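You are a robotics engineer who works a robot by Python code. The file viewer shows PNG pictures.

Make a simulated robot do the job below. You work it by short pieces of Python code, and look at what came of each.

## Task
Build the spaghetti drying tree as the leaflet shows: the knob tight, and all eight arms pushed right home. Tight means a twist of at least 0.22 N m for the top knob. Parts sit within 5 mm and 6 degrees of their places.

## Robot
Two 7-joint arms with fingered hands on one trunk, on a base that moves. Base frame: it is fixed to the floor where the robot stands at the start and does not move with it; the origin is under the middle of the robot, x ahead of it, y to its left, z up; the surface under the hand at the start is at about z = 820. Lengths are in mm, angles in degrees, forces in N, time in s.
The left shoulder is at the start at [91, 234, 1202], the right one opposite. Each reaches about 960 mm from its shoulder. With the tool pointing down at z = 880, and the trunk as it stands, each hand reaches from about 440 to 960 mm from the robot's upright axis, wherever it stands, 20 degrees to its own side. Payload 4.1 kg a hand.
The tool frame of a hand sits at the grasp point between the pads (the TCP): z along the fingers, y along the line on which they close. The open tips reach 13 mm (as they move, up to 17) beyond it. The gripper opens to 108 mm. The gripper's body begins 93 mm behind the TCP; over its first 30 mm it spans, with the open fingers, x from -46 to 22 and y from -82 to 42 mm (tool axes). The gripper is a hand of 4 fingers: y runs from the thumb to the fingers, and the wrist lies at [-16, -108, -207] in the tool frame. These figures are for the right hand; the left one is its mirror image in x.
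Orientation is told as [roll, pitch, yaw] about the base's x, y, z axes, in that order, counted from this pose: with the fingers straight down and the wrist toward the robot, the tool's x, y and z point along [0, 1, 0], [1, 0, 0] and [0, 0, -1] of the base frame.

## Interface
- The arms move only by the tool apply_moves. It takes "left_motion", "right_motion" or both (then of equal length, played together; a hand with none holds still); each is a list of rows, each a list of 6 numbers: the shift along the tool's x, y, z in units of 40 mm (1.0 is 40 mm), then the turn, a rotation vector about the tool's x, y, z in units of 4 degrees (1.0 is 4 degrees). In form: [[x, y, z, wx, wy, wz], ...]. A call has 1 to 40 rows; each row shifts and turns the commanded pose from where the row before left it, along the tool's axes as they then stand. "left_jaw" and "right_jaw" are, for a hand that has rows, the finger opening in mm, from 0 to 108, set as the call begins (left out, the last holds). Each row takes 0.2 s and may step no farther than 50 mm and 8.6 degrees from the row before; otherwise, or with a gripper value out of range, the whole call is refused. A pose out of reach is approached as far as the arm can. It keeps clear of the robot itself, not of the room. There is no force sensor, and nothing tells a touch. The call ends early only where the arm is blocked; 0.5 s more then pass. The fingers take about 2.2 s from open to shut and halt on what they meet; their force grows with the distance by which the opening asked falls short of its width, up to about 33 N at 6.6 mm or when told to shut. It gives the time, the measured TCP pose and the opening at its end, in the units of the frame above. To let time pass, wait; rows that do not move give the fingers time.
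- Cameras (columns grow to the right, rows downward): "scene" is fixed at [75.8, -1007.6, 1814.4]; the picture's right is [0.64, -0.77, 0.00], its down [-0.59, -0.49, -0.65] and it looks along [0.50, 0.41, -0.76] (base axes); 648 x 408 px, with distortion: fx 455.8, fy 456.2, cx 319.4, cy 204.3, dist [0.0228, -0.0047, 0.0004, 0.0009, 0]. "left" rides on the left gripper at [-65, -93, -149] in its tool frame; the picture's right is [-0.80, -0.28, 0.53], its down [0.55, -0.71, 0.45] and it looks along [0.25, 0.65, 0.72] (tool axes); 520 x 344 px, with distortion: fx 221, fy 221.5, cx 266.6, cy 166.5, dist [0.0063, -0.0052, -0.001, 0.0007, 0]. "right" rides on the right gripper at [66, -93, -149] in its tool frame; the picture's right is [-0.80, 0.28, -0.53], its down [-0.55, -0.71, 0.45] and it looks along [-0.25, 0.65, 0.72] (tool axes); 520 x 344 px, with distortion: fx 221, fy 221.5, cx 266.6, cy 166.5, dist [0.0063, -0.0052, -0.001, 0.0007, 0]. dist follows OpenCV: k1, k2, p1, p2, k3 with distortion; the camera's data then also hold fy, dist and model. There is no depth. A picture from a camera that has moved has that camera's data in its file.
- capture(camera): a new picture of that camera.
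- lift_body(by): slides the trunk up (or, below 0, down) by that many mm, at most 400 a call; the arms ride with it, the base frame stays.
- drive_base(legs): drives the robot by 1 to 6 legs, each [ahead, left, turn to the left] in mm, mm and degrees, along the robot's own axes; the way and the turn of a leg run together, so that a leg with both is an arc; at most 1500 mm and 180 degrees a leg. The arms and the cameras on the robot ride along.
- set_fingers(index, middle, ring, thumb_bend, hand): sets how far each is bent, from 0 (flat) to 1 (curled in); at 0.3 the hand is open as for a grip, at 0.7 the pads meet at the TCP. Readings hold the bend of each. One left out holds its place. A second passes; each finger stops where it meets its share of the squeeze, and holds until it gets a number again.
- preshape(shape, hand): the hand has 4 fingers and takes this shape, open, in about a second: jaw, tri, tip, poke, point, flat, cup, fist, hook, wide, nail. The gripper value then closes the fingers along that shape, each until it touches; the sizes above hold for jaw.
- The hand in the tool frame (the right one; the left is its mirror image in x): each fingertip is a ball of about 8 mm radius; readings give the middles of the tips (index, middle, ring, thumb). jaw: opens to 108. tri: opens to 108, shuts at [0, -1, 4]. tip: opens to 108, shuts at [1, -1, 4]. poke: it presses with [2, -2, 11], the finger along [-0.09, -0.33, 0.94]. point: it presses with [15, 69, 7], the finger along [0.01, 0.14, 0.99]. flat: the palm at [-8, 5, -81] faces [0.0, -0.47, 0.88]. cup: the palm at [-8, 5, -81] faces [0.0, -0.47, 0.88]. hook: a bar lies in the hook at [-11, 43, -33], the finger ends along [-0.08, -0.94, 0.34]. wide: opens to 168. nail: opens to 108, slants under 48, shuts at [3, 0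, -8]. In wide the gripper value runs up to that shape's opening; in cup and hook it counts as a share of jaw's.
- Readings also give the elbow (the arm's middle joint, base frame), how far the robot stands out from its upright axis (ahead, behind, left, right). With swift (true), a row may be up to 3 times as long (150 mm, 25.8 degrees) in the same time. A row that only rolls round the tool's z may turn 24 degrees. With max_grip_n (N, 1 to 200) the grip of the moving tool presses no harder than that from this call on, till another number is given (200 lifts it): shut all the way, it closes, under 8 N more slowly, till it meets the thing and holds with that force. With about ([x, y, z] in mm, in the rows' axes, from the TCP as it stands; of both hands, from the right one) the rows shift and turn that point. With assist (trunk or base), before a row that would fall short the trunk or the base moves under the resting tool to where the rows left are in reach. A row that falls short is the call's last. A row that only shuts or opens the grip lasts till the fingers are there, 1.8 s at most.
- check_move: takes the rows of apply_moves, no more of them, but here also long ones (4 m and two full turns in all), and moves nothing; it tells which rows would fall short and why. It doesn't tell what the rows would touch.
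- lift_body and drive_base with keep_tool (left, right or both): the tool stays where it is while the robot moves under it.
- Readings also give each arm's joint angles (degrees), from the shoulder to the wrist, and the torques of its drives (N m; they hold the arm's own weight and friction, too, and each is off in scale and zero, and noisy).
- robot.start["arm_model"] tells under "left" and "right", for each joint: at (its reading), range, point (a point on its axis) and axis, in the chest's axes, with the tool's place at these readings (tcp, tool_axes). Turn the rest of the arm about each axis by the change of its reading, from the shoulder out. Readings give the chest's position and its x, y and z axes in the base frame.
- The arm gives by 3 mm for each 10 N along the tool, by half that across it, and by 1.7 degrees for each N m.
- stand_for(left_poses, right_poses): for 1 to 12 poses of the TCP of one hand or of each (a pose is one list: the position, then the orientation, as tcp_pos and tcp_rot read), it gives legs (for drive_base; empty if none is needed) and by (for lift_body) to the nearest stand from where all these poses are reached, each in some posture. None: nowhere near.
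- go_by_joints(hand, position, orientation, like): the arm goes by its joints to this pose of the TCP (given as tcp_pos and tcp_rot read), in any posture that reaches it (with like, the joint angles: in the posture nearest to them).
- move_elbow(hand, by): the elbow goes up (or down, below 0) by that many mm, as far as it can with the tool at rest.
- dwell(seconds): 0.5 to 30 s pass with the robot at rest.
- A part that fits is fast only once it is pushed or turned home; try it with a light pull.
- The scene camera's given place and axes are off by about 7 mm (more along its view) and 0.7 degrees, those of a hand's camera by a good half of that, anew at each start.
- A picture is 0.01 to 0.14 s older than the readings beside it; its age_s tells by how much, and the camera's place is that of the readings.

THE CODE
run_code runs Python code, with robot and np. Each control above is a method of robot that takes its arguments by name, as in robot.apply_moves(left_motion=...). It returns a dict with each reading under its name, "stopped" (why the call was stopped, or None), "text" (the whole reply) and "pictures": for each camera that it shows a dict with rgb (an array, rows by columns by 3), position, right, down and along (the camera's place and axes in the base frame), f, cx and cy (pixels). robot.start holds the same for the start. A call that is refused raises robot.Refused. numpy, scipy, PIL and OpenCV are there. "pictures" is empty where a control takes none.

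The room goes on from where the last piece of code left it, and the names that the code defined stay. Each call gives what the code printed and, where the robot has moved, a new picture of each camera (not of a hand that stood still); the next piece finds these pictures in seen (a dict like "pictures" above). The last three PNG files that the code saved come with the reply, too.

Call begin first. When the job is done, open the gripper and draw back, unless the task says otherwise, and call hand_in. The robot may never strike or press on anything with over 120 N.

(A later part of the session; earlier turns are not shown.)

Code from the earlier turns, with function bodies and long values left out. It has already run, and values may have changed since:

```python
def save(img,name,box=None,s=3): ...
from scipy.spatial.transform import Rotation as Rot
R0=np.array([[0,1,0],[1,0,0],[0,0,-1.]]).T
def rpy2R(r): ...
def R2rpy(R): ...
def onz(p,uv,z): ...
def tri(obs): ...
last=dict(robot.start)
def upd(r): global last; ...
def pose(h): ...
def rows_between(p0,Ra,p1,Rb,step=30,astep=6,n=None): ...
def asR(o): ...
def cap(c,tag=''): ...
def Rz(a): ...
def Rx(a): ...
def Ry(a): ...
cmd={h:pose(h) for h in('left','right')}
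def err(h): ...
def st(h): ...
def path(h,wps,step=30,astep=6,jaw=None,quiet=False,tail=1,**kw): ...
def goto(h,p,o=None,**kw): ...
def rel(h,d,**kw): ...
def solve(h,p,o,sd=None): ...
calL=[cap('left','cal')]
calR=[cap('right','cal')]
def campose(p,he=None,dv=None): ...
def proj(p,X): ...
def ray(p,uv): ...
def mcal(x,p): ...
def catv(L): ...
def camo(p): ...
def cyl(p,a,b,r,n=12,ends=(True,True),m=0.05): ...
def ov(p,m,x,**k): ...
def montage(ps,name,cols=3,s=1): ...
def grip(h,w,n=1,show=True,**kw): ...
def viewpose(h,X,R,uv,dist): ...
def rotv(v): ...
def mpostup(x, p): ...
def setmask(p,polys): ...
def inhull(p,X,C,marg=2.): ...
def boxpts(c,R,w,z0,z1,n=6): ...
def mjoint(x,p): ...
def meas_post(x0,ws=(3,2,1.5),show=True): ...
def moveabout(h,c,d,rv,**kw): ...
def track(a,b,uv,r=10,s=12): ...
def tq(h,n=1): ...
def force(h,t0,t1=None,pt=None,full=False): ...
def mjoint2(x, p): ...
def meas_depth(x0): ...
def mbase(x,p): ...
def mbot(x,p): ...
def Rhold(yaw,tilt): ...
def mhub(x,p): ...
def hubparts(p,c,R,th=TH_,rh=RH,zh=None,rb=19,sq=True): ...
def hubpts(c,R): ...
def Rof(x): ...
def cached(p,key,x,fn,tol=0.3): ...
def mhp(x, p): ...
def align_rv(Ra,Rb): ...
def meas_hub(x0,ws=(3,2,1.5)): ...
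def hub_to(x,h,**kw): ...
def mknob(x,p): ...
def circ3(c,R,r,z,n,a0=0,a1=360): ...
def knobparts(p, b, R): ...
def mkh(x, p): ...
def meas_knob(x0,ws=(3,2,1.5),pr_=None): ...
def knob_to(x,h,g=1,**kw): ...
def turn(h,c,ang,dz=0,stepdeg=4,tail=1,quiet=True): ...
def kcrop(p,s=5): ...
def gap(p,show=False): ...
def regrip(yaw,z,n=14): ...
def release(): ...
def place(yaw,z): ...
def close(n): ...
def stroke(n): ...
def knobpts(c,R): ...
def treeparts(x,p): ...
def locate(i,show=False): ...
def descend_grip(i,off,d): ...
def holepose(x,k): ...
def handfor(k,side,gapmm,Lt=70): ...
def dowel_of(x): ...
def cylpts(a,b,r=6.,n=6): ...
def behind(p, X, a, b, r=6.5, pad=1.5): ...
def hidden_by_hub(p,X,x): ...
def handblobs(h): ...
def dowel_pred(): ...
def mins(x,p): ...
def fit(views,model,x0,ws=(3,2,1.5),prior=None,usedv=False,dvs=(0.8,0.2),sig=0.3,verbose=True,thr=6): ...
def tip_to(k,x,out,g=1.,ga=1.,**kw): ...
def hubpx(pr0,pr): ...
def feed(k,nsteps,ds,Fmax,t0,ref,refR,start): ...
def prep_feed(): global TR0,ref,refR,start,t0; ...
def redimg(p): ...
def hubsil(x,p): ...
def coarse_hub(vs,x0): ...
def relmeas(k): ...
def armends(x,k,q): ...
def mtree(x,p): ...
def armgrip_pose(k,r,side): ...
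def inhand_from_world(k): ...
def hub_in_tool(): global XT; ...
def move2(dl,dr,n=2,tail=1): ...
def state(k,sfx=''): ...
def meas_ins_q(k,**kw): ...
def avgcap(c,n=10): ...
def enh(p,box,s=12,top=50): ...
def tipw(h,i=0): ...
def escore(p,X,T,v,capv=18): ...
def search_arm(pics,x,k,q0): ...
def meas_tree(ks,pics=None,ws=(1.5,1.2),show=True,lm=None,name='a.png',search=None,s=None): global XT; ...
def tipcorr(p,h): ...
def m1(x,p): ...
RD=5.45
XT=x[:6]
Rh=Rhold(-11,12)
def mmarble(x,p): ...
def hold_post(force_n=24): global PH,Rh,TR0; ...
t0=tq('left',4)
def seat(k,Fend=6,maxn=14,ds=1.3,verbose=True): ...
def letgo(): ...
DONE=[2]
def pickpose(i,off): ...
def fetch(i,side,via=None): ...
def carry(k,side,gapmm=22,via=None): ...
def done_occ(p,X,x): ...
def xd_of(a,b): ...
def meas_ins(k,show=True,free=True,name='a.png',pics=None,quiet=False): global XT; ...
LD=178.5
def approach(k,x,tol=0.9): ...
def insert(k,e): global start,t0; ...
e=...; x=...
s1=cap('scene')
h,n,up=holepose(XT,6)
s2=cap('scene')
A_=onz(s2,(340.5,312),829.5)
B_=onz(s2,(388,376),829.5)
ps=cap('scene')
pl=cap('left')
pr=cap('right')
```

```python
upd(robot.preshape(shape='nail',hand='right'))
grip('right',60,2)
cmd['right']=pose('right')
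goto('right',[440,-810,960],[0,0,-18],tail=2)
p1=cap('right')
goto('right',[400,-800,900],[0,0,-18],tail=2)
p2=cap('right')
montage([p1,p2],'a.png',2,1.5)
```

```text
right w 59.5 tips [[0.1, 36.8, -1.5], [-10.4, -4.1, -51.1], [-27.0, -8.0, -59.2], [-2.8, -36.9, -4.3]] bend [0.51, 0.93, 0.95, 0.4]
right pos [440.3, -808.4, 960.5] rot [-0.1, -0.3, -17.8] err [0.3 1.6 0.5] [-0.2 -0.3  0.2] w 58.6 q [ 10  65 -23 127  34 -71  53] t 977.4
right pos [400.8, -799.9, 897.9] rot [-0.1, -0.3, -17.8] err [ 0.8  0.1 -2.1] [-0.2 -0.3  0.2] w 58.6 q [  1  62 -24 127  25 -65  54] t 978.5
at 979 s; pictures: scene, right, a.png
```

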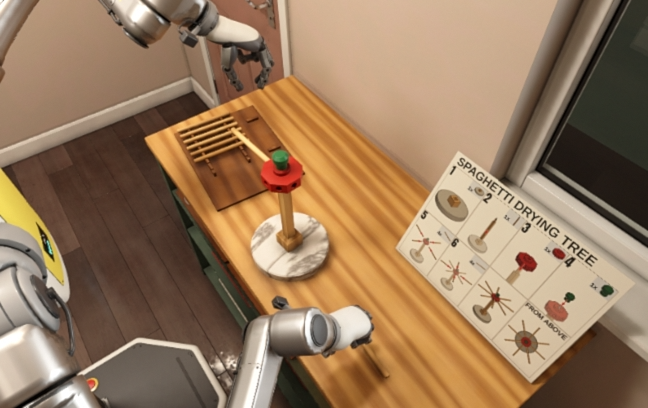

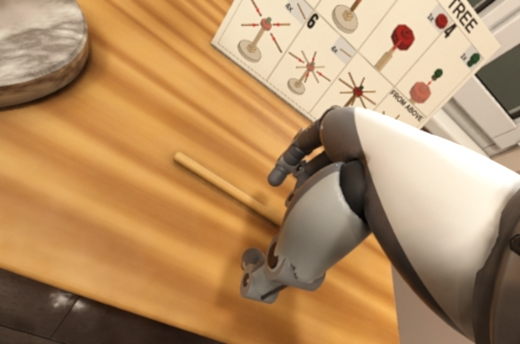

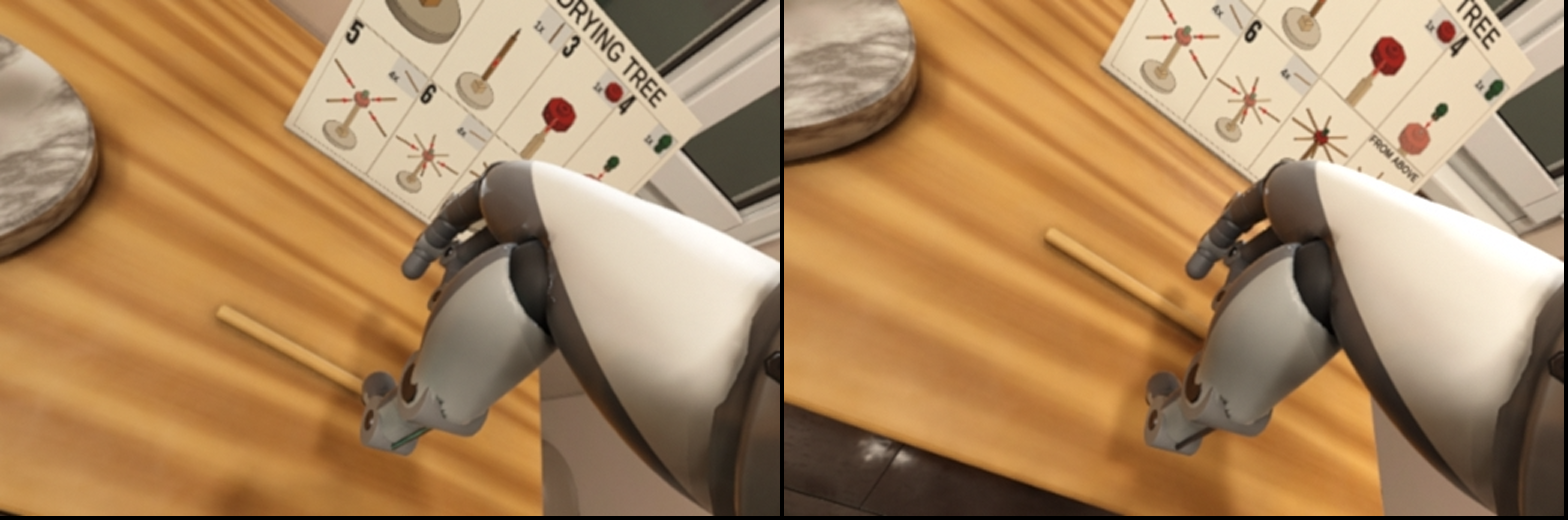

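```python
MRN=[(520,170),(355,101),(323,104),(262,175),(266,190),(285,190),(280,215),(268,245),(238,245),(236,300),(262,308),(323,295),(370,239),(418,307),(467,344),(520,344)]
setmask(p1,[MRN]);setmask(p2,[MRN]);setmask(pr,[[(520,170),(355,101),(323,104),(255,165),(285,195),(272,240),(232,258),(232,290),(262,296),(323,295),(370,239),(418,307),(467,344),(520,344)]])
a,e_=tri([(pr,(181,238)),(p1,(147,208)),(p2,(177,156))]);print(a,e_)
def mf(x,p):
    a,d=dowel_of(x);return catv(cyl(p,a,a+d*LD,RD,36,m=0.015))
x,sd=fit([pr,p1,p2],mf,np.r_[a,-108,0],ws=(4,2.5,1.5),prior=[3,3,3,2,.1],usedv=True,thr=4)
xf=x[:5];a,d=dowel_of(xf);print(a,a+d*LD/2,a+d*LD)
ims=[]
for j,p in enumerate([pr,p1,p2]):
    p['dv']=x[5+6*j:][:6];ims.append(ov(p,mf,xf,s=3))
montage(ims,'a.png',3)
```

```text
[ 471.09 -731.41  828.5 ] [1.13, 0.75, 0.39]
x [ 479.84 -731.49  810.95 -108.04   -0.01] 
sd [0.81 0.56 1.49 0.14 0.1 ] [(52, 0.21), (60, 0.22), (62, 0.23)]
[ 479.84 -731.49  810.95] [ 452.2  -816.35  810.93] [ 424.56 -901.21  810.92]
at 979 s; pictures: a.png
```

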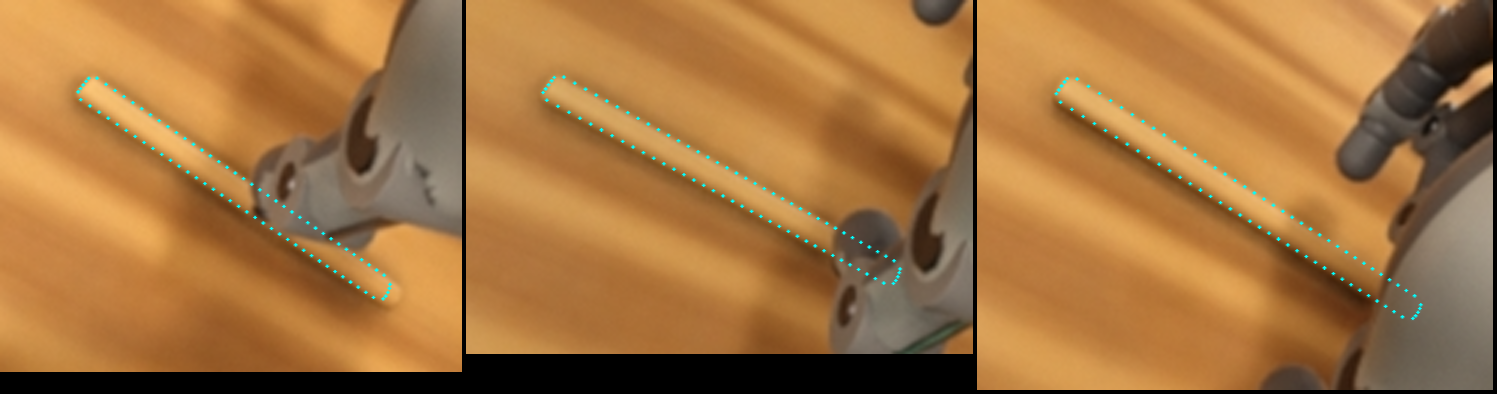

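```python
for p in (pr,p1,p2): p.pop('dv',None)
def mf2(x,p):
    a,d=dowel_of(x);return catv(cyl(p,a,a+d*x[6],x[5],36,m=0.015))
x,sd=fit([pr,p1,p2],mf2,np.r_[471,-731.4,828.5,-108,0,5,176],ws=(4,2.5,1.5),prior=[3,3,5,2,.1,1,5],usedv=False,thr=4)
xf=x[:7];a,d=dowel_of(xf);print(a,a+d*xf[6]/2,a+d*xf[6])
ims=[ov(p,mf2,xf,s=3) for p in (pr,p1,p2)]
montage(ims,'a.png',3)
save(pr['rgb'],'b.png',(160,215,310,330),8)
print([ (campose(p,None,None)[0]).round(0) for p in (pr,p1,p2)])
```

```text
x [ 472.91 -729.73  827.78 -108.08    0.03    4.84  175.86] 
sd [0.13 0.11 0.26 0.06 0.1  0.03 0.36] [(57, 0.19), (58, 0.11), (58, 0.11)]
[ 472.91 -729.73  827.78] [ 445.62 -813.32  827.82] [ 418.32 -896.9   827.86]
[array([ 394., -680., 1128.]), array([ 376., -719., 1109.]), array([ 335., -710., 1047.])]
at 979 s; pictures: a.png, b.png
```

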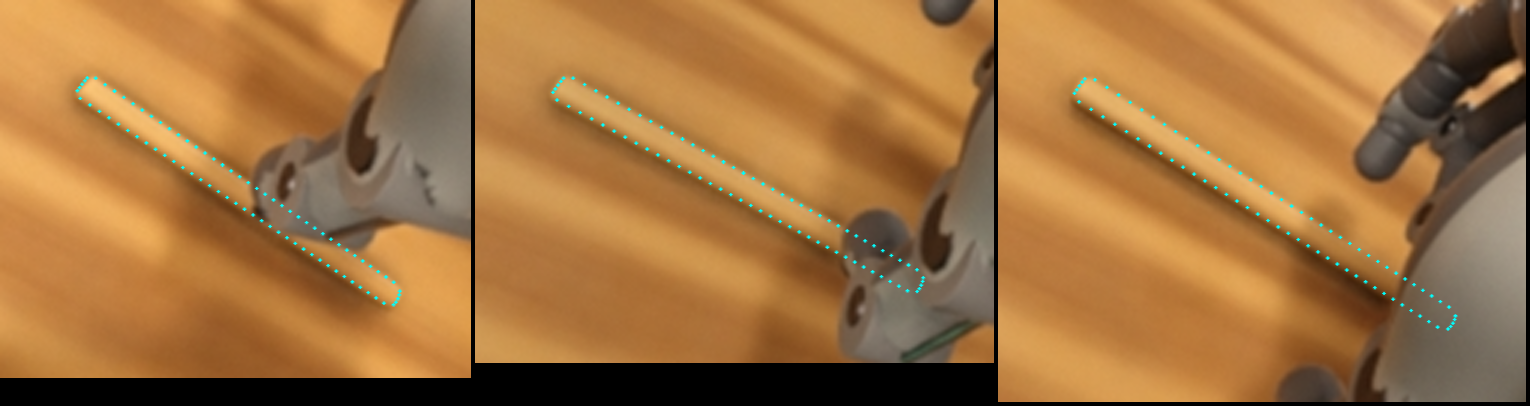

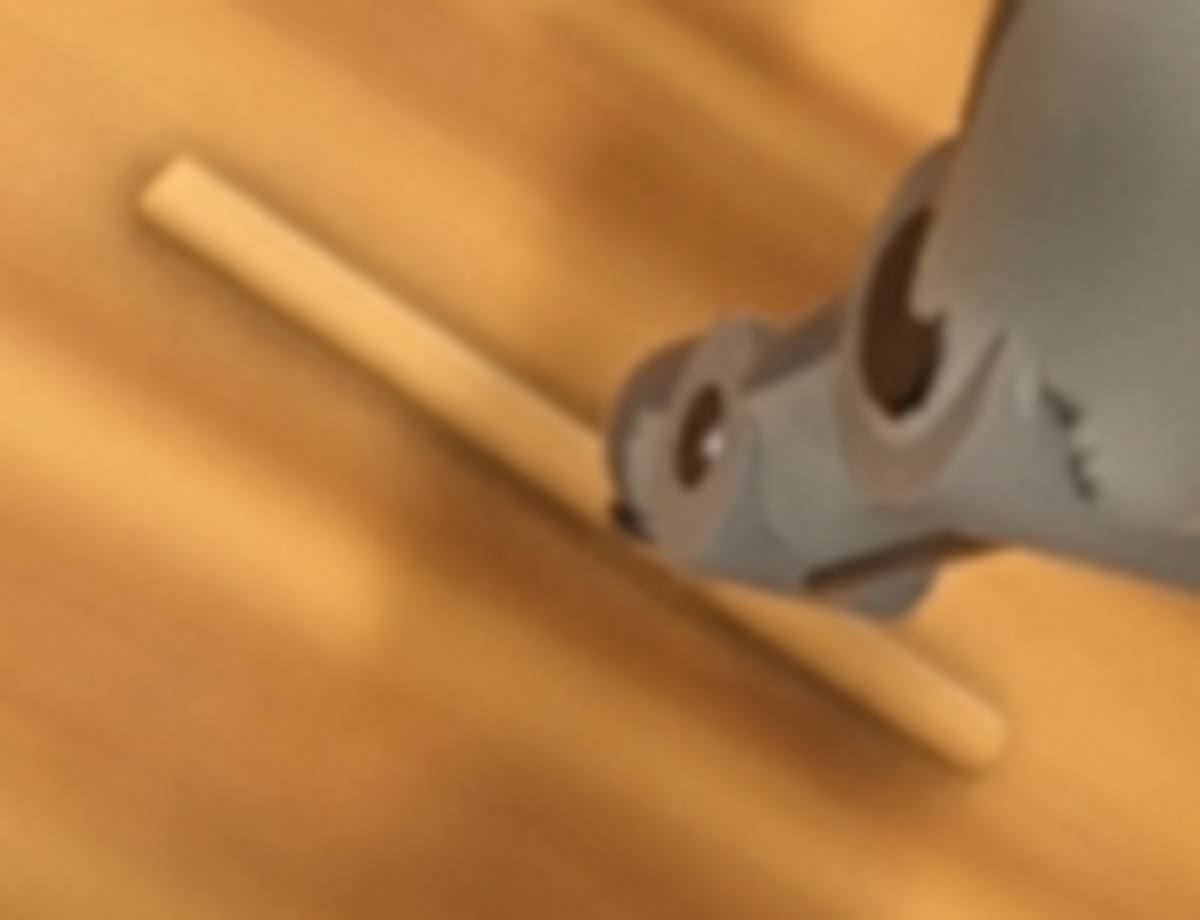

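```python
h6,n6,up6=holepose(XT,6);print(h6,n6)
for tilt in(0,10,20,30):
    R=Rz(-11)@Ry(-tilt)@R0
    for g in(30,-25):
        s_=solve('right',h6+n6*(89+g),R);print(tilt,g,R[:,2].round(2),np.round(s_[0],1),np.round(s_[1]).astype(int),s_[2].round(0))
print({k:v['range'] for k,v in enumerate(robot.start['arm_model']['right']['joints'])} if 'joints' in robot.start['arm_model']['right'] else robot.start['arm_model']['right'])
CF=np.array([445.6,-813.3,827.8]);RF=rpy2R([0,0,-18.1])
grip('right',21,1);grip('right',21,2)
tp=np.array(last['right_fingertips']);mid=(tp[0]+tp[3])/2;print(mid)
goto('right',CF+[0,0,22]-RF[:,0]*mid[0]-RF[:,1]*mid[1],RF,step=15,tail=2)
p3=cap('right')
montage([ov(p3,mf2,xf,s=4,box=(110,110,340,300))],'a.png',1)
```

```text
[ 526.83 -561.66 1102.57] [-0.19 -0.98  0.  ]
0 30 [ 0.  0. -1.] 10.4 [ 46  67 -41 134  50 -86  66] [[  28. -466. 1285.]
 [  26. -540. 1292.]
 [  54. -648. 1268.]
 [ 151. -895. 1215.]
 [ 234. -824. 1232.]
 [ 395. -674. 1310.]
 [ 427. -680. 1266.]]
0 -25 [ 0.  0. -1.] 9.5 [ 52  60 -47 134  47 -91  73] [[  28. -466. 1285.]
 [  28. -540. 1293.]
 [  70. -643. 1268.]
 [ 198. -874. 1211.]
 [ 270. -792. 1228.]
 [ 405. -620. 1310.]
 [ 438. -626. 1266.]]
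10 30 [ 0.17 -0.03 -0.98] 6.8 [ 34  57 -29 137  34 -91  59] [[  28. -466. 1285.]
 [  22. -540. 1289.]
 [  47. -640. 1239.]
 [ 137. -869. 1128.]
 [ 218. -801. 1161.]
 [ 361. -667. 1288.]
 [ 401. -675. 1250.]]
10 -25 [ 0.17 -0.03 -0.98] 7.0 [  36   42  -30  137   26 -102   56] [[  28. -466. 1285.]
 [  23. -540. 1289.]
 [  65. -624. 1223.]
 [ 192. -811. 1076.]
 [ 260. -740. 1126.]
 [ 372. -613. 1288.]
 [ 411. -621. 1250.]]
20 30 [ 0.34 -0.07 -0.94] 5.2 [ 23  38 -18 139  16 -93  41] [[  28. -466. 1285.]
 [  19. -539. 1287.]
 [  43. -615. 1204.]
 [ 132. -788. 1017.]
 [ 210. -738. 1076.]
 [ 332. -662. 1260.]
 [ 377. -670. 1230.]]
20 -25 [ 0.34 -0.07 -0.94] 6.2 [  26   22  -20  138    5 -102   33] [[  28. -466. 1285.]
 [  20. -539. 1287.]
 [  59. -590. 1192.]
 [ 180. -701.  978.]
 [ 249. -656. 1051.]
 [ 342. -608. 1260.]
 [ 388. -616. 1230.]]
30 30 [ 0.49 -0.1  -0.87] 4.4 [ 63  83 -90 140  -6 -65 106] [[  28. -466. 1285.]
 [  30. -539. 1296.]
 [  45. -652. 1306.]
 [ 108. -915. 1314.]
 [ 179. -849. 1261.]
 [ 307. -657. 1228.]
 [ 357. -667. 1207.]]
30 -25 [ 0.49 -0.1  -0.87] 4.8 [ 19  20 -21 139  -5 -89  30] [[  28. -466. 1285.]
 [  17. -539. 1286.]
 [  45. -584. 1185.]
 [ 141. -684.  953.]
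 [ 216. -642. 1021.]
 [ 318. -603. 1228.]
 [ 368. -613. 1206.]]
{'at': [8.26, 146.83, -45.83, 135.27, 19.59, 0.62, 108.14], 'range': [[-66.0, 170.0], [-23.0, 147.0], [-147.0, 147.0], [2.0, 144.0], [-164.0, 164.0], [-115.0, 115.0], [-172.0, 172.0]], 'point': [[66.0, -164.0, 0.7], [69.2, -237.6, 1.1], [58.3, -300.5, 96.5], [57.3, -465.3, 310.2], [136.8, -491.4, 238.5], [322.7, -473.7, 98.0], [356.1, -473.8, 54.2]], 'axis': [[-0.001, -0.9549, 0.2968], [-0.9892, -0.0427, -0.1406], [-0.0945, -0.5479, 0.8312], [0.6311, 0.6128, 0.4756], [0.609, -0.0116, -0.7931], [0.7557, 0.3123, 0.5757], [0.6063, -0.0012, -0.7952]], 'slides': [False, False, False, False, False, False, False], 'tcp': [432.1, -457.8, -108.4], 'tool_axes': [[-0.0001, 1.0, -0.0016], [1.0, 0.0001, 0.0057], [0.0057, -0.0016, -1.0]]}
right w 21.0 tips [[1.4, 17.7, -8.1], [-10.4, -4.1, -51.1], [-27.0, -8.0, -59.2], [0.9, -17.9, -9.1]] bend [0.71, 0.93, 0.95, 0.3]
right w 21.5 tips [[1.4, 17.7, -8.1], [-10.4, -4.1, -51.1], [-27.0, -8.0, -59.2], [1.6, -19.0, -8.2]] bend [0.71, 0.93, 0.95, 0.3]
[ 1.5  -0.65 -8.15]
right pos [445.3, -812.8, 849.7] rot [-0.1, -0.3, -17.8] err [-0.5  2.1 -0.1] [-0.2 -0.3  0.3] w 21.5 q [  7  56 -29 114  23 -60  50] t 982.3
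at 982 s; pictures: scene, right, a.png
```

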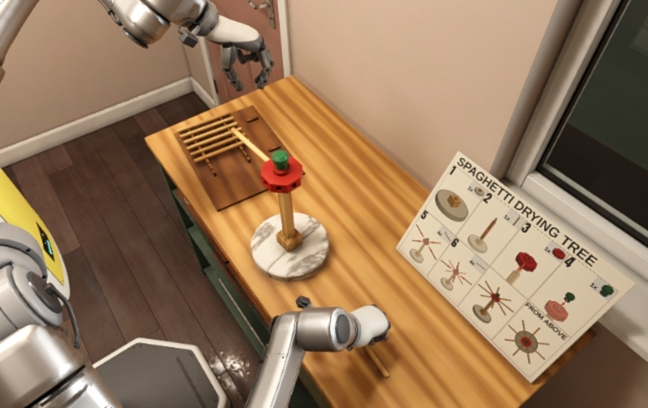

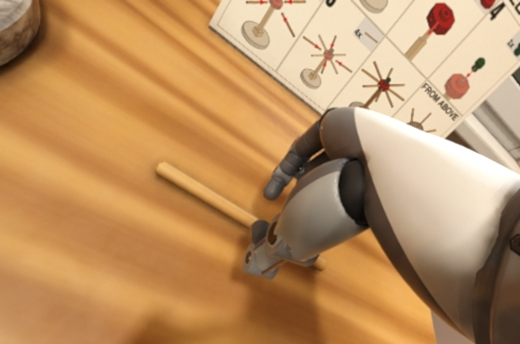

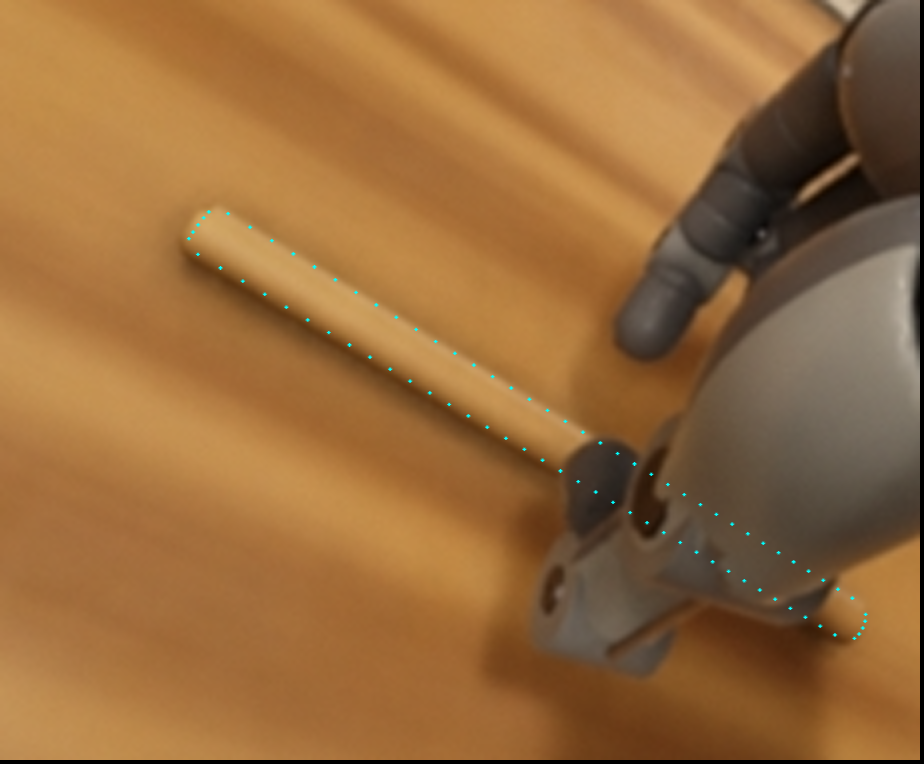

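```python
PF=CF-RF[:,0]*mid[0]-RF[:,1]*mid[1]
goto('right',np.r_[PF[:2],832],RF,step=6,tail=2)
e=err('right')[0];PF2=PF-0.6*e
t0=tq('right',3)
for z in(829,827,825.5,824,822.5,821,819.5):
    goto('right',np.r_[PF2[:2],z],RF,step=2,tail=1,quiet=True);F=force('right',t0,tq('right',2));print(z,pose('right')[0].round(1),F.round(1),np.array(last['right_fingertips'])[[0,3]].ravel())
    if F[2]<-2.5: break
p4=cap('right');montage([ov(p4,mf2,xf,s=4,box=(110,110,340,300))],'a.png',1)
```

```text
right pos [447.3, -812.5, 832.0] rot [-0.1, -0.3, -17.8] err [1.5 2.4 0. ] [-0.2 -0.3  0.3] w 21.5 q [  6  55 -30 112  22 -59  49] t 983.3
829 [ 446.2 -815.1  828.5] [-0.5  0.3  0.2] [  1.4  17.7  -8.1   1.6 -19.   -8.2]
827 [ 446.3 -815.   827.7] [ 1.4 -0.3 -1.6] [  1.4  17.7  -8.1   1.6 -19.   -8.2]
825.5 [ 447.5 -816.   824.6] [ 1.4 -0.4 -1.4] [  1.4  17.7  -8.1   1.6 -19.   -8.2]
824 [ 446.1 -815.2  824. ] [ 1.8 -0.3 -1.9] [  1.4  17.7  -8.1   1.6 -19.   -8.2]
822.5 [ 447.2 -816.3  823.9] [ 1.8 -0.4 -2. ] [  1.4  17.7  -8.1   1.6 -19.   -8.2]
821 [ 446.  -815.5  822.2] [ 1.6 -0.1 -1.7] [  1.4  17.7  -8.1   1.6 -19.   -8.2]
819.5 [ 446.4 -814.7  820.3] [ 0.8  0.2 -2.4] [  1.4  17.7  -8.1   1.6 -19.   -8.2]
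at 988 s; pictures: scene, right, a.png
```

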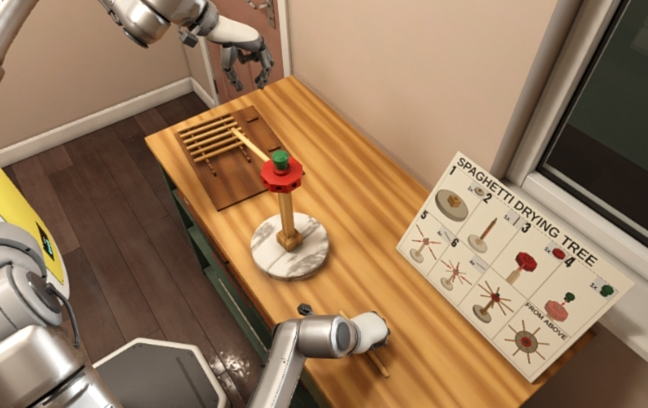

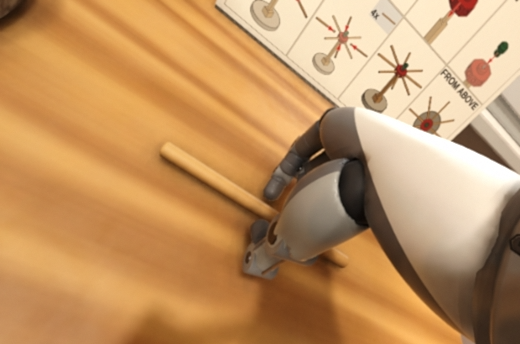

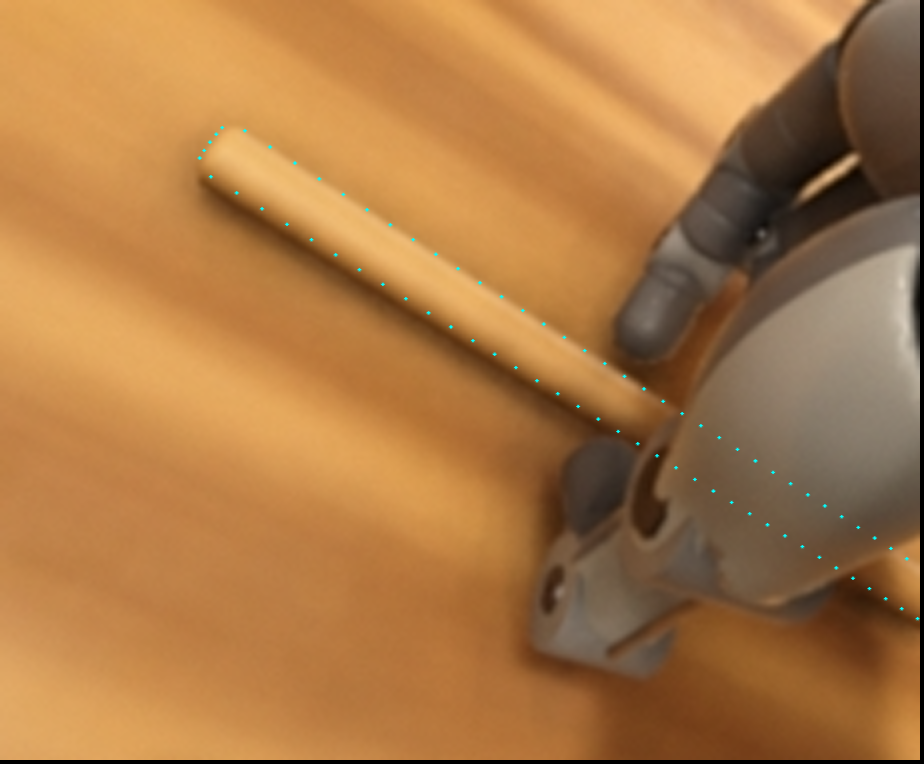

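```python
ok=False
for z in(818.5,817.5,816.5,815.5,814.5):
    goto('right',np.r_[PF2[:2],z],RF,step=2,tail=1,quiet=True);F=force('right',t0,tq('right',2));print(z,pose('right')[0].round(1),F.round(1),np.array(last['right_fingertips'])[[0,3]].ravel())
    if F[2]<-4: ok=True;break
if ok:
    rel('right',[0,0,0.7],tail=0,quiet=True)
    grip('right',0,1,max_grip_n=5);grip('right',0,3,max_grip_n=5);print(force('right',t0,tq('right',2)))
    p4=cap('right')
    rel('right',[0,0,32],step=8,tail=2);print(last['right_grip_width'],last['right_fingertips'])
    p5=cap('right');montage([p4,p5],'a.png',2,1.5)
```

```text
818.5 [ 446.7 -814.5  819.9] [ 0.3  1.5 -4. ] [  1.4  17.7  -8.1   0.2 -19.6  -9.2]
right w 8.5 tips [[2.5, 11.3, -7.4], [-9.2, -3.6, -55.0], [-27.3, -7.3, -62.4], [1.6, -12.3, -8.9]] bend [0.73, 0.95, 0.96, 0.3]
right w 7.8 tips [[2.5, 11.3, -7.4], [-9.1, -4.0, -59.4], [-26.8, -5.8, -67.9], [1.6, -12.3, -8.9]] bend [0.73, 0.99, 1.0, 0.29]
[ 1.05  0.31 -2.89]
right pos [444.5, -815.2, 851.3] rot [-0.1, -0.3, -17.9] err [-0.3  1.2  0.1] [-0.2 -0.3  0.2] w 7.8 q [  7  57 -29 114  23 -60  50] t 992.0
7.8 [[2.5, 11.3, -7.4], [-9.2, -2.6, -61.2], [-26.5, -5.8, -68.8], [1.6, -12.3, -8.9]]
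at 992 s; pictures: scene, right, a.png
```

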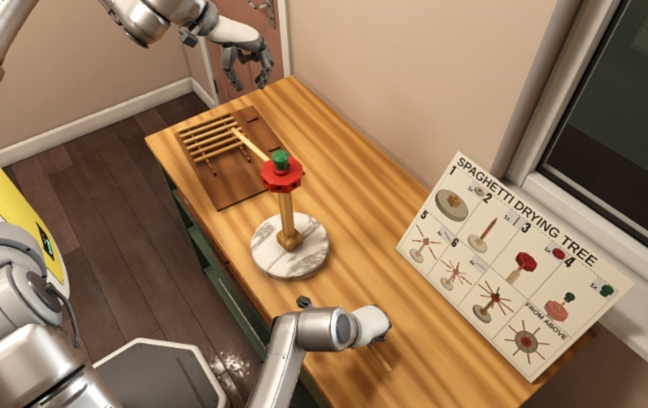

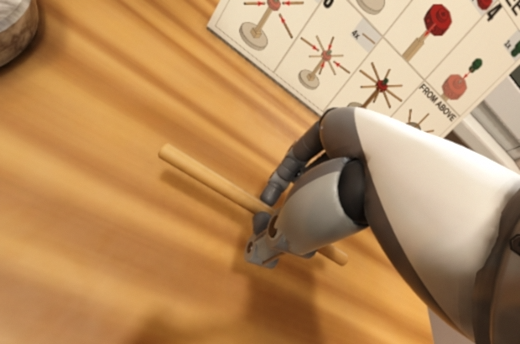

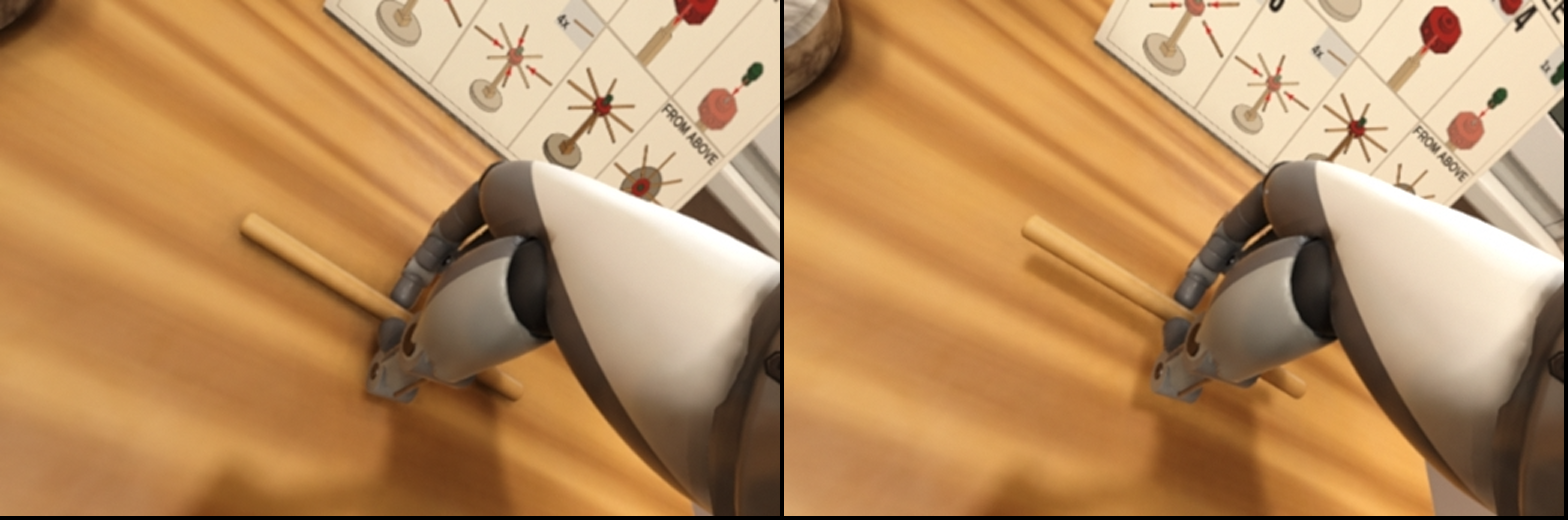

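```python
upd(robot.dwell(seconds=3));p6=cap('right')
MRP=[(520,170),(355,101),(323,104),(262,180),(255,200),(262,208),(250,215),(243,262),(262,272),(316,262),(370,236),(418,307),(467,344),(520,344)]
def inh_fit(p,x0):
    setmask(p,[MRP]);t,R=p['tcp']
    def m(x,p):
        c=t+R@x[:3];d=R@(np.array([1,np.radians(x[3]),np.radians(x[4])]));d/=np.linalg.norm(d);return catv(cyl(p,c+d*LD/2,c-d*LD/2,RD-.4,36,m=0.015))
    x,sd=fit([p],m,x0,ws=(3,2,1.5),prior=[2,.7,.7,1,1],thr=4,verbose=False);return x,m
for p in(p4,p5,p6):
    x,m=inh_fit(p,[1.5,0,-8,0,0]);print(x.round(1),fit.q)
def Lhold(yaw,tilt): return Rz(yaw)@Rx(-(90+tilt))@R0
hc=XT[:3]+[0,0,-12]
for yaw in(0,15,30):
  for tilt in(-10,5):
    R=Lhold(yaw,tilt);P,loc=viewpose('left',h6,R,(375,120),200)
    q={k:v for k,v in calL[0].items() if k!='dv'};t_,R_=q['tcp']
    tocal=lambda X:t_+R_@(R.T@(np.array(X)-P))
    C=P+R@(R_.T@(camo(q)-t_))
    s_=solve('left',P,R)
    print(yaw,tilt,'P',P.round(0),'cam',C.round(0),'uv',[proj(q,tocal(X))[0].round(0).tolist() for X in(hc,h6+n6*60,h6+n6*180)],'dpost',np.hypot(*(P-hc)[:2]).round(0),round(s_[0],1),np.round(s_[1]).astype(int),s_[2][3].round(0))
st('left')
```

```text
[-0.3 -0.2 -7.1 -0.1  0. ] [(44, 0.1)]
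[ 1.3  0.2 -7.1  0.5  1.8] [(34, 0.16)]
[ 1.  -0.8 -6.9  0.7  1.4] [(34, 0.19)]
0 -10 P [ 512. -538.  998.] cam [ 413. -398. 1085.] uv [[348.0, 85.0], [403.0, 157.0], [440.0, 204.0]] dpost 29.0 36.5 [ 14  13 -51 106 -25 -30 128] [258. -44. 926.]
0 5 P [ 512. -566.  995.] cam [ 413. -408. 1043.] uv [[362.0, 74.0], [388.0, 166.0], [404.0, 223.0]] dpost 51.0 31.0 [ 44  28 -75 110 133  48   7] [ 436.  -32. 1049.]
15 -10 P [ 507. -543.  998.] cam [ 374. -434. 1085.] uv [[343.0, 81.0], [414.0, 166.0], [471.0, 235.0]] dpost 36.0 26.7 [  8   4 -51 103 -47 -39 138] [200. -93. 910.]
15 5 P [ 514. -570.  995.] cam [ 377. -443. 1043.] uv [[355.0, 71.0], [399.0, 175.0], [432.0, 254.0]] dpost 54.0 33.1 [ 34  19 -67 110 131  59  -7] [378. -59. 990.]
30 -10 P [ 502. -548.  998.] cam [ 346. -477. 1085.] uv [[340.0, 80.0], [423.0, 174.0], [510.0, 272.0]] dpost 43.0 20.6 [  8  -2 -55  97 -64 -54 151] [ 185. -132.  911.]
30 5 P [ 516. -573.  995.] cam [ 351. -486. 1043.] uv [[349.0, 73.0], [409.0, 182.0], [468.0, 289.0]] dpost 56.0 31.6 [ 27   9 -63 106 121  69 -14] [ 319. -106.  952.]
left pos [601.5, -378.7, 1231.6] rot [0.2, 0.0, -29.7] err [1.5 1.3 1.6] [ 0.2 -0.1  0.3] w 26.5 q [102  58 -81 125  71 -71  79] t 995.0
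at 995 s; pictures: scene
```

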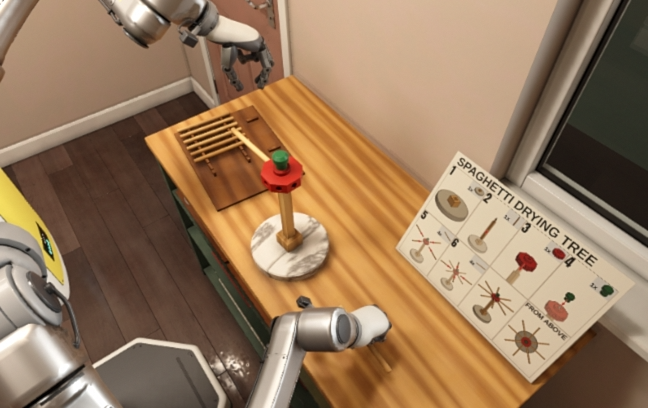

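```python
q={k:v for k,v in calL[0].items() if k!='dv'};t_,R_=q['tcp']
for yaw in(-40,-25):
  for tilt in(30,45,55):
   for dist in(260,):
    R=Rz(yaw)@Ry(-tilt)@R0;P,loc=viewpose('left',h6,R,(350,150),dist)
    tocal=lambda X:t_+R_@(R.T@(np.array(X)-P))
    C=P+R@(R_.T@(camo(q)-t_))
    s_=solve('left',P,R)
    print(yaw,tilt,'P',P.round(0),'cam',C.round(0),'uv',[proj(q,tocal(X))[0].round(0).tolist() for X in(hc,h6+n6*60,h6+n6*180)],'dpost',np.hypot(*(P-hc)[:2]).round(0),round(s_[0],1),np.round(s_[1]).astype(int),s_[2][3].round(0),s_[2][5].round(0))
print(last['left_elbow'] if 'left_elbow' in last else [k for k in last])
```

```text
-40 30 P [ 529. -453. 1137.] cam [ 364. -396. 1219.] uv [[325.0, 176.0], [382.0, 116.0], [436.0, 57.0]] dpost 68.0 9.7 [ 39  16 -47 134  -1 -91  44] [ 402.  -89. 1010.] [ 388. -314. 1262.]
-40 45 P [ 524. -449. 1118.] cam [ 347. -381. 1156.] uv [[322.0, 172.0], [385.0, 121.0], [444.0, 72.0]] dpost 73.0 11.1 [ 25  17 -51 133 -21 -69  44] [331. -50. 959.] [ 363. -293. 1188.]
-40 55 P [ 522. -448. 1105.] cam [ 343. -378. 1111.] uv [[320.0, 170.0], [388.0, 125.0], [451.0, 82.0]] dpost 74.0 16.5 [ 31  31 -64 127 -40 -60  73] [ 379.   21. 1006.] [ 355. -286. 1135.]
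-25 30 P [ 500. -456. 1137.] cam [ 327. -443. 1219.] uv [[320.0, 174.0], [393.0, 115.0], [480.0, 44.0]] dpost 73.0 13.2 [  32   -4  -48  130  -27 -102   34] [ 316. -194.  970.] [ 329. -358. 1262.]
-25 45 P [ 495. -453. 1118.] cam [ 307. -434. 1156.] uv [[319.0, 172.0], [395.0, 118.0], [484.0, 53.0]] dpost 78.0 15.2 [ 23   4 -57 129 -42 -82  45] [ 287. -123.  939.] [ 299. -344. 1188.]
-25 55 P [ 493. -453. 1105.] cam [ 302. -432. 1111.] uv [[318.0, 171.0], [396.0, 120.0], [488.0, 59.0]] dpost 80.0 19.6 [ 15   7 -58 124 -55 -66  53] [250. -87. 922.] [ 290. -340. 1135.]
[485.1, 34.1, 1445.1]
at 995 s; pictures: none, as the robot has not moved
```

```python
def segdist(a,b,c,d):
    s=np.linspace(0,1,25)[:,None];A=a+(b-a)*s;Bq=c+(d-c)*s;return np.linalg.norm(A[:,None]-Bq[None],axis=2).min()
def hblobs(h,t,R):
    sx=1 if h=='right' else -1
    L=[([9,20,6],[9,30,-22],12),([-9,20,6],[-9,30,-22],12),([0,-20,6],[-2,-32,-25],13),([9,30,-22],[9,32,-85],13),([-9,30,-22],[-9,32,-85],13),([-2,-32,-25],[-5,-55,-95],18),([-27,-5,-68],[-27,35,-50],13),([-10,20,-95],[-10,-60,-150],42),([-10,-60,-150],[-16,-108,-207],45),([66,-93,-149],[20,-100,-180],25)]
    return [(t+R@(np.array(a)*[sx,1,1]),t+R@(np.array(b)*[sx,1,1]),r) for a,b,r in L]
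def treeblobs(ks=None):
    c=XT[:3];L=[(c+[0,0,-270],c+[0,0,30],20),(c+[0,0,-12],c+[0,0,-11],48)]
    for k in (DONE if ks is None else ks): h,e,d=armends(XT,k,[24,0,-1.3]);L.append((h,e,6))
    return L
def clear(h,t,R,obs=None):
    return min(segdist(a,b,c,d)-r-r2 for a,b,r in hblobs(h,np.array(t,float),R) for c,d,r2 in (obs or treeblobs()))
def lookpose(h,C,X,uv,dvec,psi):
    # camera at C sees X at pixel uv, and world direction dvec runs at angle psi (0 right, + down) in the picture
    q={k:v for k,v in (calL if h=='left' else calR)[0].items() if k!='dv'};t_,R_=q['tcp'];o,d=ray(q,uv);d=d/np.linalg.norm(d);d2=ray(q,(uv[0]+5*np.cos(np.radians(psi)),uv[1]+5*np.sin(np.radians(psi))))[1];d2=d2/np.linalg.norm(d2)
    def fr(a,b): a=a/np.linalg.norm(a);b=b-a*(a@b);b/=np.linalg.norm(b);return np.c_[a,b,np.cross(a,b)]
    R=fr(np.array(X,float)-C,np.array(dvec,float))@(R_.T@fr(d,d2)).T
    return np.array(C,float)-R@(R_.T@(o-t_)),R
for C in([310,-480,1130],[310,-520,1100],[330,-430,1130]):
  for psi in(-20,0,25):
    P,R=lookpose('left',np.array(C),h6,(330,75),n6,psi);s_=solve('left',P,R)
    print(C,psi,P.round(0),np.round(R2rpy(R)),'clear',round(clear('left',P,R)),round(s_[0],1),np.round(s_[1]).astype(int),s_[2][3].round(0),s_[2][5].round(0))
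```

```text
[310, -480, 1130] -20 [ 473. -468. 1029.] [-20. -27.   2.] clear 19 22.2 [ 18   0 -60 120 -44 -93  70] [ 248. -141.  927.] [ 287. -389. 1148.]
[310, -480, 1130] 0 [ 460. -497. 1010.] [-39. -18.  12.] clear 25 25.1 [ 19   4 -64 119 -39 -89  96] [ 262. -117.  928.] [ 284. -389. 1121.]
[310, -480, 1130] 25 [ 444. -536. 1004.] [-58.  -4.  18.] clear 36 27.4 [ 18   4 -67 115 -39 -80 122] [ 253. -111.  924.] [ 277. -399. 1093.]
[310, -520, 1100] -20 [ 481. -481. 1020.] [-22. -34.  13.] clear 15 18.1 [ 15  -5 -61 109 -59 -89  79] [ 221. -164.  924.] [ 270. -434. 1112.]
[310, -520, 1100] 0 [ 475. -512. 1001.] [-42. -25.  23.] clear 8 21.4 [ 16  -2 -64 107 -55 -86 103] [ 233. -146.  923.] [ 271. -434. 1085.]
[310, -520, 1100] 25 [ 467. -554.  994.] [-62. -11.  29.] clear 20 22.0 [ 17  -1 -66 102 -54 -78 130] [ 234. -142.  923.] [ 269. -446. 1056.]
[330, -430, 1130] -20 [ 491. -457. 1027.] [-22. -27. -10.] clear 17 17.6 [ 18   7 -55 126 -29 -82  64] [264. -90. 927.] [ 329. -336. 1145.]
[330, -430, 1130] 0 [ 471. -483. 1010.] [-40. -17.  -0.] clear 21 18.8 [ 17  11 -59 125 -26 -76  88] [268. -65. 928.] [ 325. -335. 1119.]
[330, -430, 1130] 25 [ 446. -518. 1005.] [-59.  -3.   6.] clear 31 21.9 [ 14  10 -60 122 -27 -66 111] [246. -64. 921.] [ 315. -344. 1091.]
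at 995 s; pictures: none, as the robot has not moved
```

```python
PV,RV=lookpose('left',np.array([297,-480,1130]),h6,(330,75),n6,10);print(PV,R2rpy(RV),clear('left',PV,RV))
def chkpath(h,w,st_=70):
    pp,RR=cmd[h];rows=[]
    for p,o in w:
        Rb=RR if o is None else asR(o);rows+=rows_between(pp,RR,np.array(p,float),Rb,st_,14);pp,RR=np.array(p,float),Rb
    c=robot.check_move(**{h+'_motion':rows})['text'].split('\n')[0];return 'every row' in c,c
def pathclear(h,w,obs=None):
    pp,RR=cmd[h];out=[]
    for p,o in w:
        Rb=RR if o is None else asR(o);p=np.array(p,float);rv=Rot.from_matrix(Rb@RR.T).as_rotvec()
        out.append(round(min(clear(h,pp+(p-pp)*s,Rot.from_rotvec(rv*s).as_matrix()@RR,obs) for s in np.linspace(0,1,7))));pp,RR=p,Rb
    return out
cmd['left']=pose('left')
w=[([480,-370,1230],[-10,-20,-25]),([440,-430,1110],[-25,-20,-5]),(PV,RV)]
ok,c=chkpath('left',w);print(c,pathclear('left',w))
R6=rpy2R([0,0,XT[5]]);P6=h6+n6*120+[0,0,-7]
w2=[([450,-800,960],None),(P6+n6*25,R6),(P6,R6)]
ok2,c=chkpath('right',w2);print(c,pathclear('right',w2))
if ok and ok2:
    path('left',w,step=25,astep=5,tail=2)
    path('right',w2,step=14,astep=2,tail=2);print(last['right_grip_width'])
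```

```text
[ 441.73 -509.89 1006.74] [-46.97 -12.89  16.35] 40.518923077668504
left hand would fall short: row 2, 3, 4, 5, 6 (row 2: joint 3, 4 at its end (1 is at the shoulder); short by 29.0 mm and 5.0 degrees; another posture of the arm reaches the last pose; with assist the robot looks for a place from which the rows are in reach) [106, 50, 32]
every row is in reach [169, 120, 95]
at 995 s; pictures: scene
```

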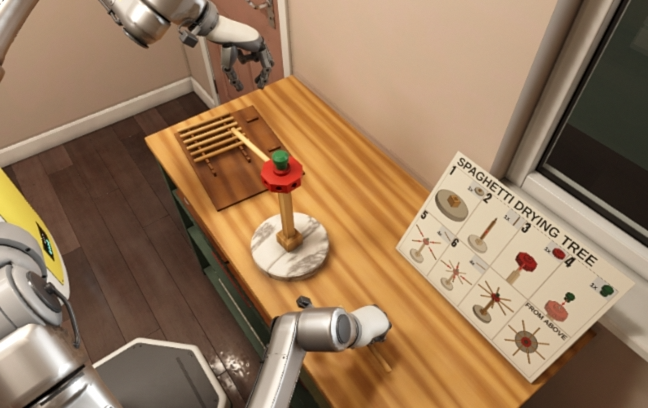

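```python
w0=[([620,-370,1250],RV)]
ok,c=chkpath('left',w0);print(c,pathclear('left',w0))
if ok:
    path('left',w0,step=25,astep=6,tail=1)
    r=upd(robot.move_elbow(hand='left',by=-400));print(r['text'][:200],last['left_elbow']);st('left')
    w=[([450,-400,1230],None),([425,-450,1120],None),(PV,RV)]
    ok,c=chkpath('left',w);print(c,pathclear('left',w))
```

```text
every row is in reach [109]
left pos [618.3, -371.5, 1252.5] rot [-46.9, -12.9, 16.1] err [-1.7 -1.5  2.5] [ 0.1  0.  -0.2] w 26.5 q [ 80  62 -74 139  23 -83 144] t 997.9
time_s: 1000.2
left_tcp_pos: [618.2, -372.9, 1251.5]
left_tcp_rot: [-47.0, -12.7, 15.9]
left_grip_width: 26.5
left_shape: tri
left_bend: [0.61, 0.61, 0.95, 0.61]
left_fingertips: [[-8.9, 19.8, 4.2], [ [390.1, -197.7, 1029.6]
left pos [618.2, -372.9, 1251.5] rot [-47.0, -12.7, 15.9] err [-1.8 -2.9  1.5] [-0.1  0.2 -0.5] w 26.5 q [  44   -1  -15  132   -8 -107   67] t 1000.2
left hand would fall short: row 2, 3, 4 (row 2: the arm would meet the robot's body; short by 18.0 mm and 0.0 degrees; another posture of the arm reaches the last pose; with assist the robot looks for a place from which the rows are in reach) [117, 53, 34]
at 1000 s; pictures: scene, left
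```

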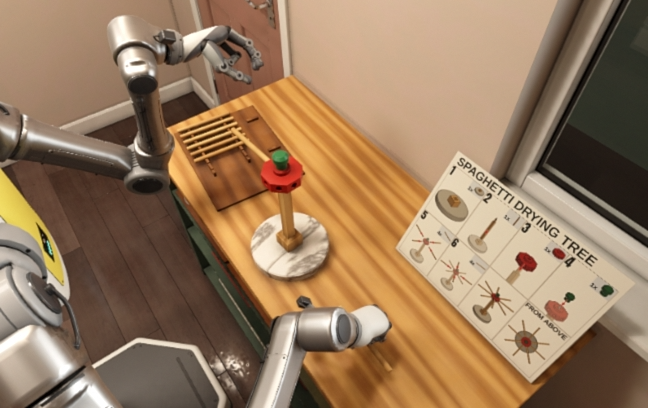

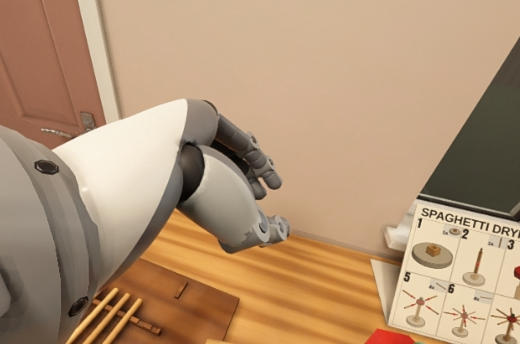

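```python
r=upd(robot.move_elbow(hand='left',by=50));print(last['left_elbow']);st('left')
for w in([([450,-400,1230],None),([425,-450,1120],None),(PV,RV)],[([500,-410,1190],None),([430,-440,1090],None),(PV,RV)],[([470,-380,1170],None),([450,-420,1060],None),(PV,RV)]):
    ok,c=chkpath('left',w);print(c[:160],pathclear('left',w))
```

```text
[460.6, -54.9, 1081.3]
left pos [618.4, -373.0, 1251.5] rot [-46.8, -12.9, 16.0] err [-1.6 -3.   1.5] [ 0.2  0.  -0.3] w 26.5 q [  48   25  -31  135    8 -105   97] t 1001.5
left hand would fall short: row 2, 3, 4 (row 2: the arm would meet the robot's body; short by 18.0 mm and 0.0 degrees; another posture of the arm reaches the la [117, 53, 34]
every row is in reach [73, 48, 39]
left hand would fall short: row 3, 4 (row 3: the arm would meet the robot's body; short by 36.0 mm and 0.0 degrees; another posture of the arm reaches the last  [73, 59, 41]
at 1002 s; pictures: scene
```

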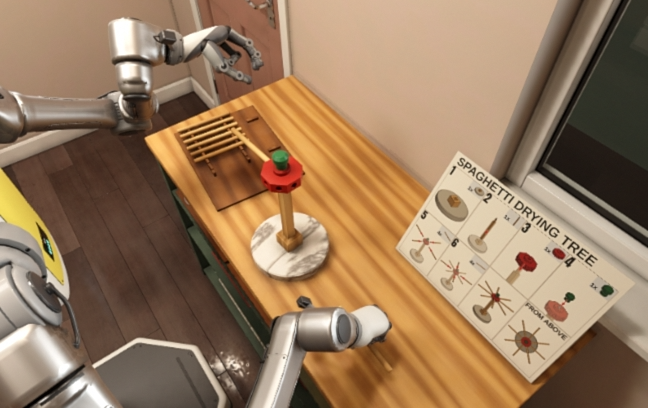

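```python
w=[([500,-410,1190],None),([430,-440,1090],None),(PV,RV)]
r=path('left',w,step=20,astep=5,tail=2);print(last['left_elbow'])
if not r.get('stopped'):
    ok2,c=chkpath('right',w2);print(c)
    if ok2: path('right',w2,step=14,astep=2,tail=2);print(last['right_grip_width'])
```

```text
left pos [440.0, -510.1, 1008.9] rot [-47.0, -12.9, 16.0] err [-1.7 -0.2  2.2] [-0.  -0.  -0.4] w 26.5 q [ 23   7 -71 120 -38 -92 113] t 1006.4
[288.3, -105.7, 937.1]
every row is in reach
right pos [506.5, -678.0, 1097.4] rot [0.1, 0.0, -10.9] err [2.5 1.5 1.4] [ 0.1 -0.   0.1] w 6.0 q [ 39  57 -30 133  46 -95  59] t 1011.9
6.0
at 1012 s; pictures: scene, right, left
```

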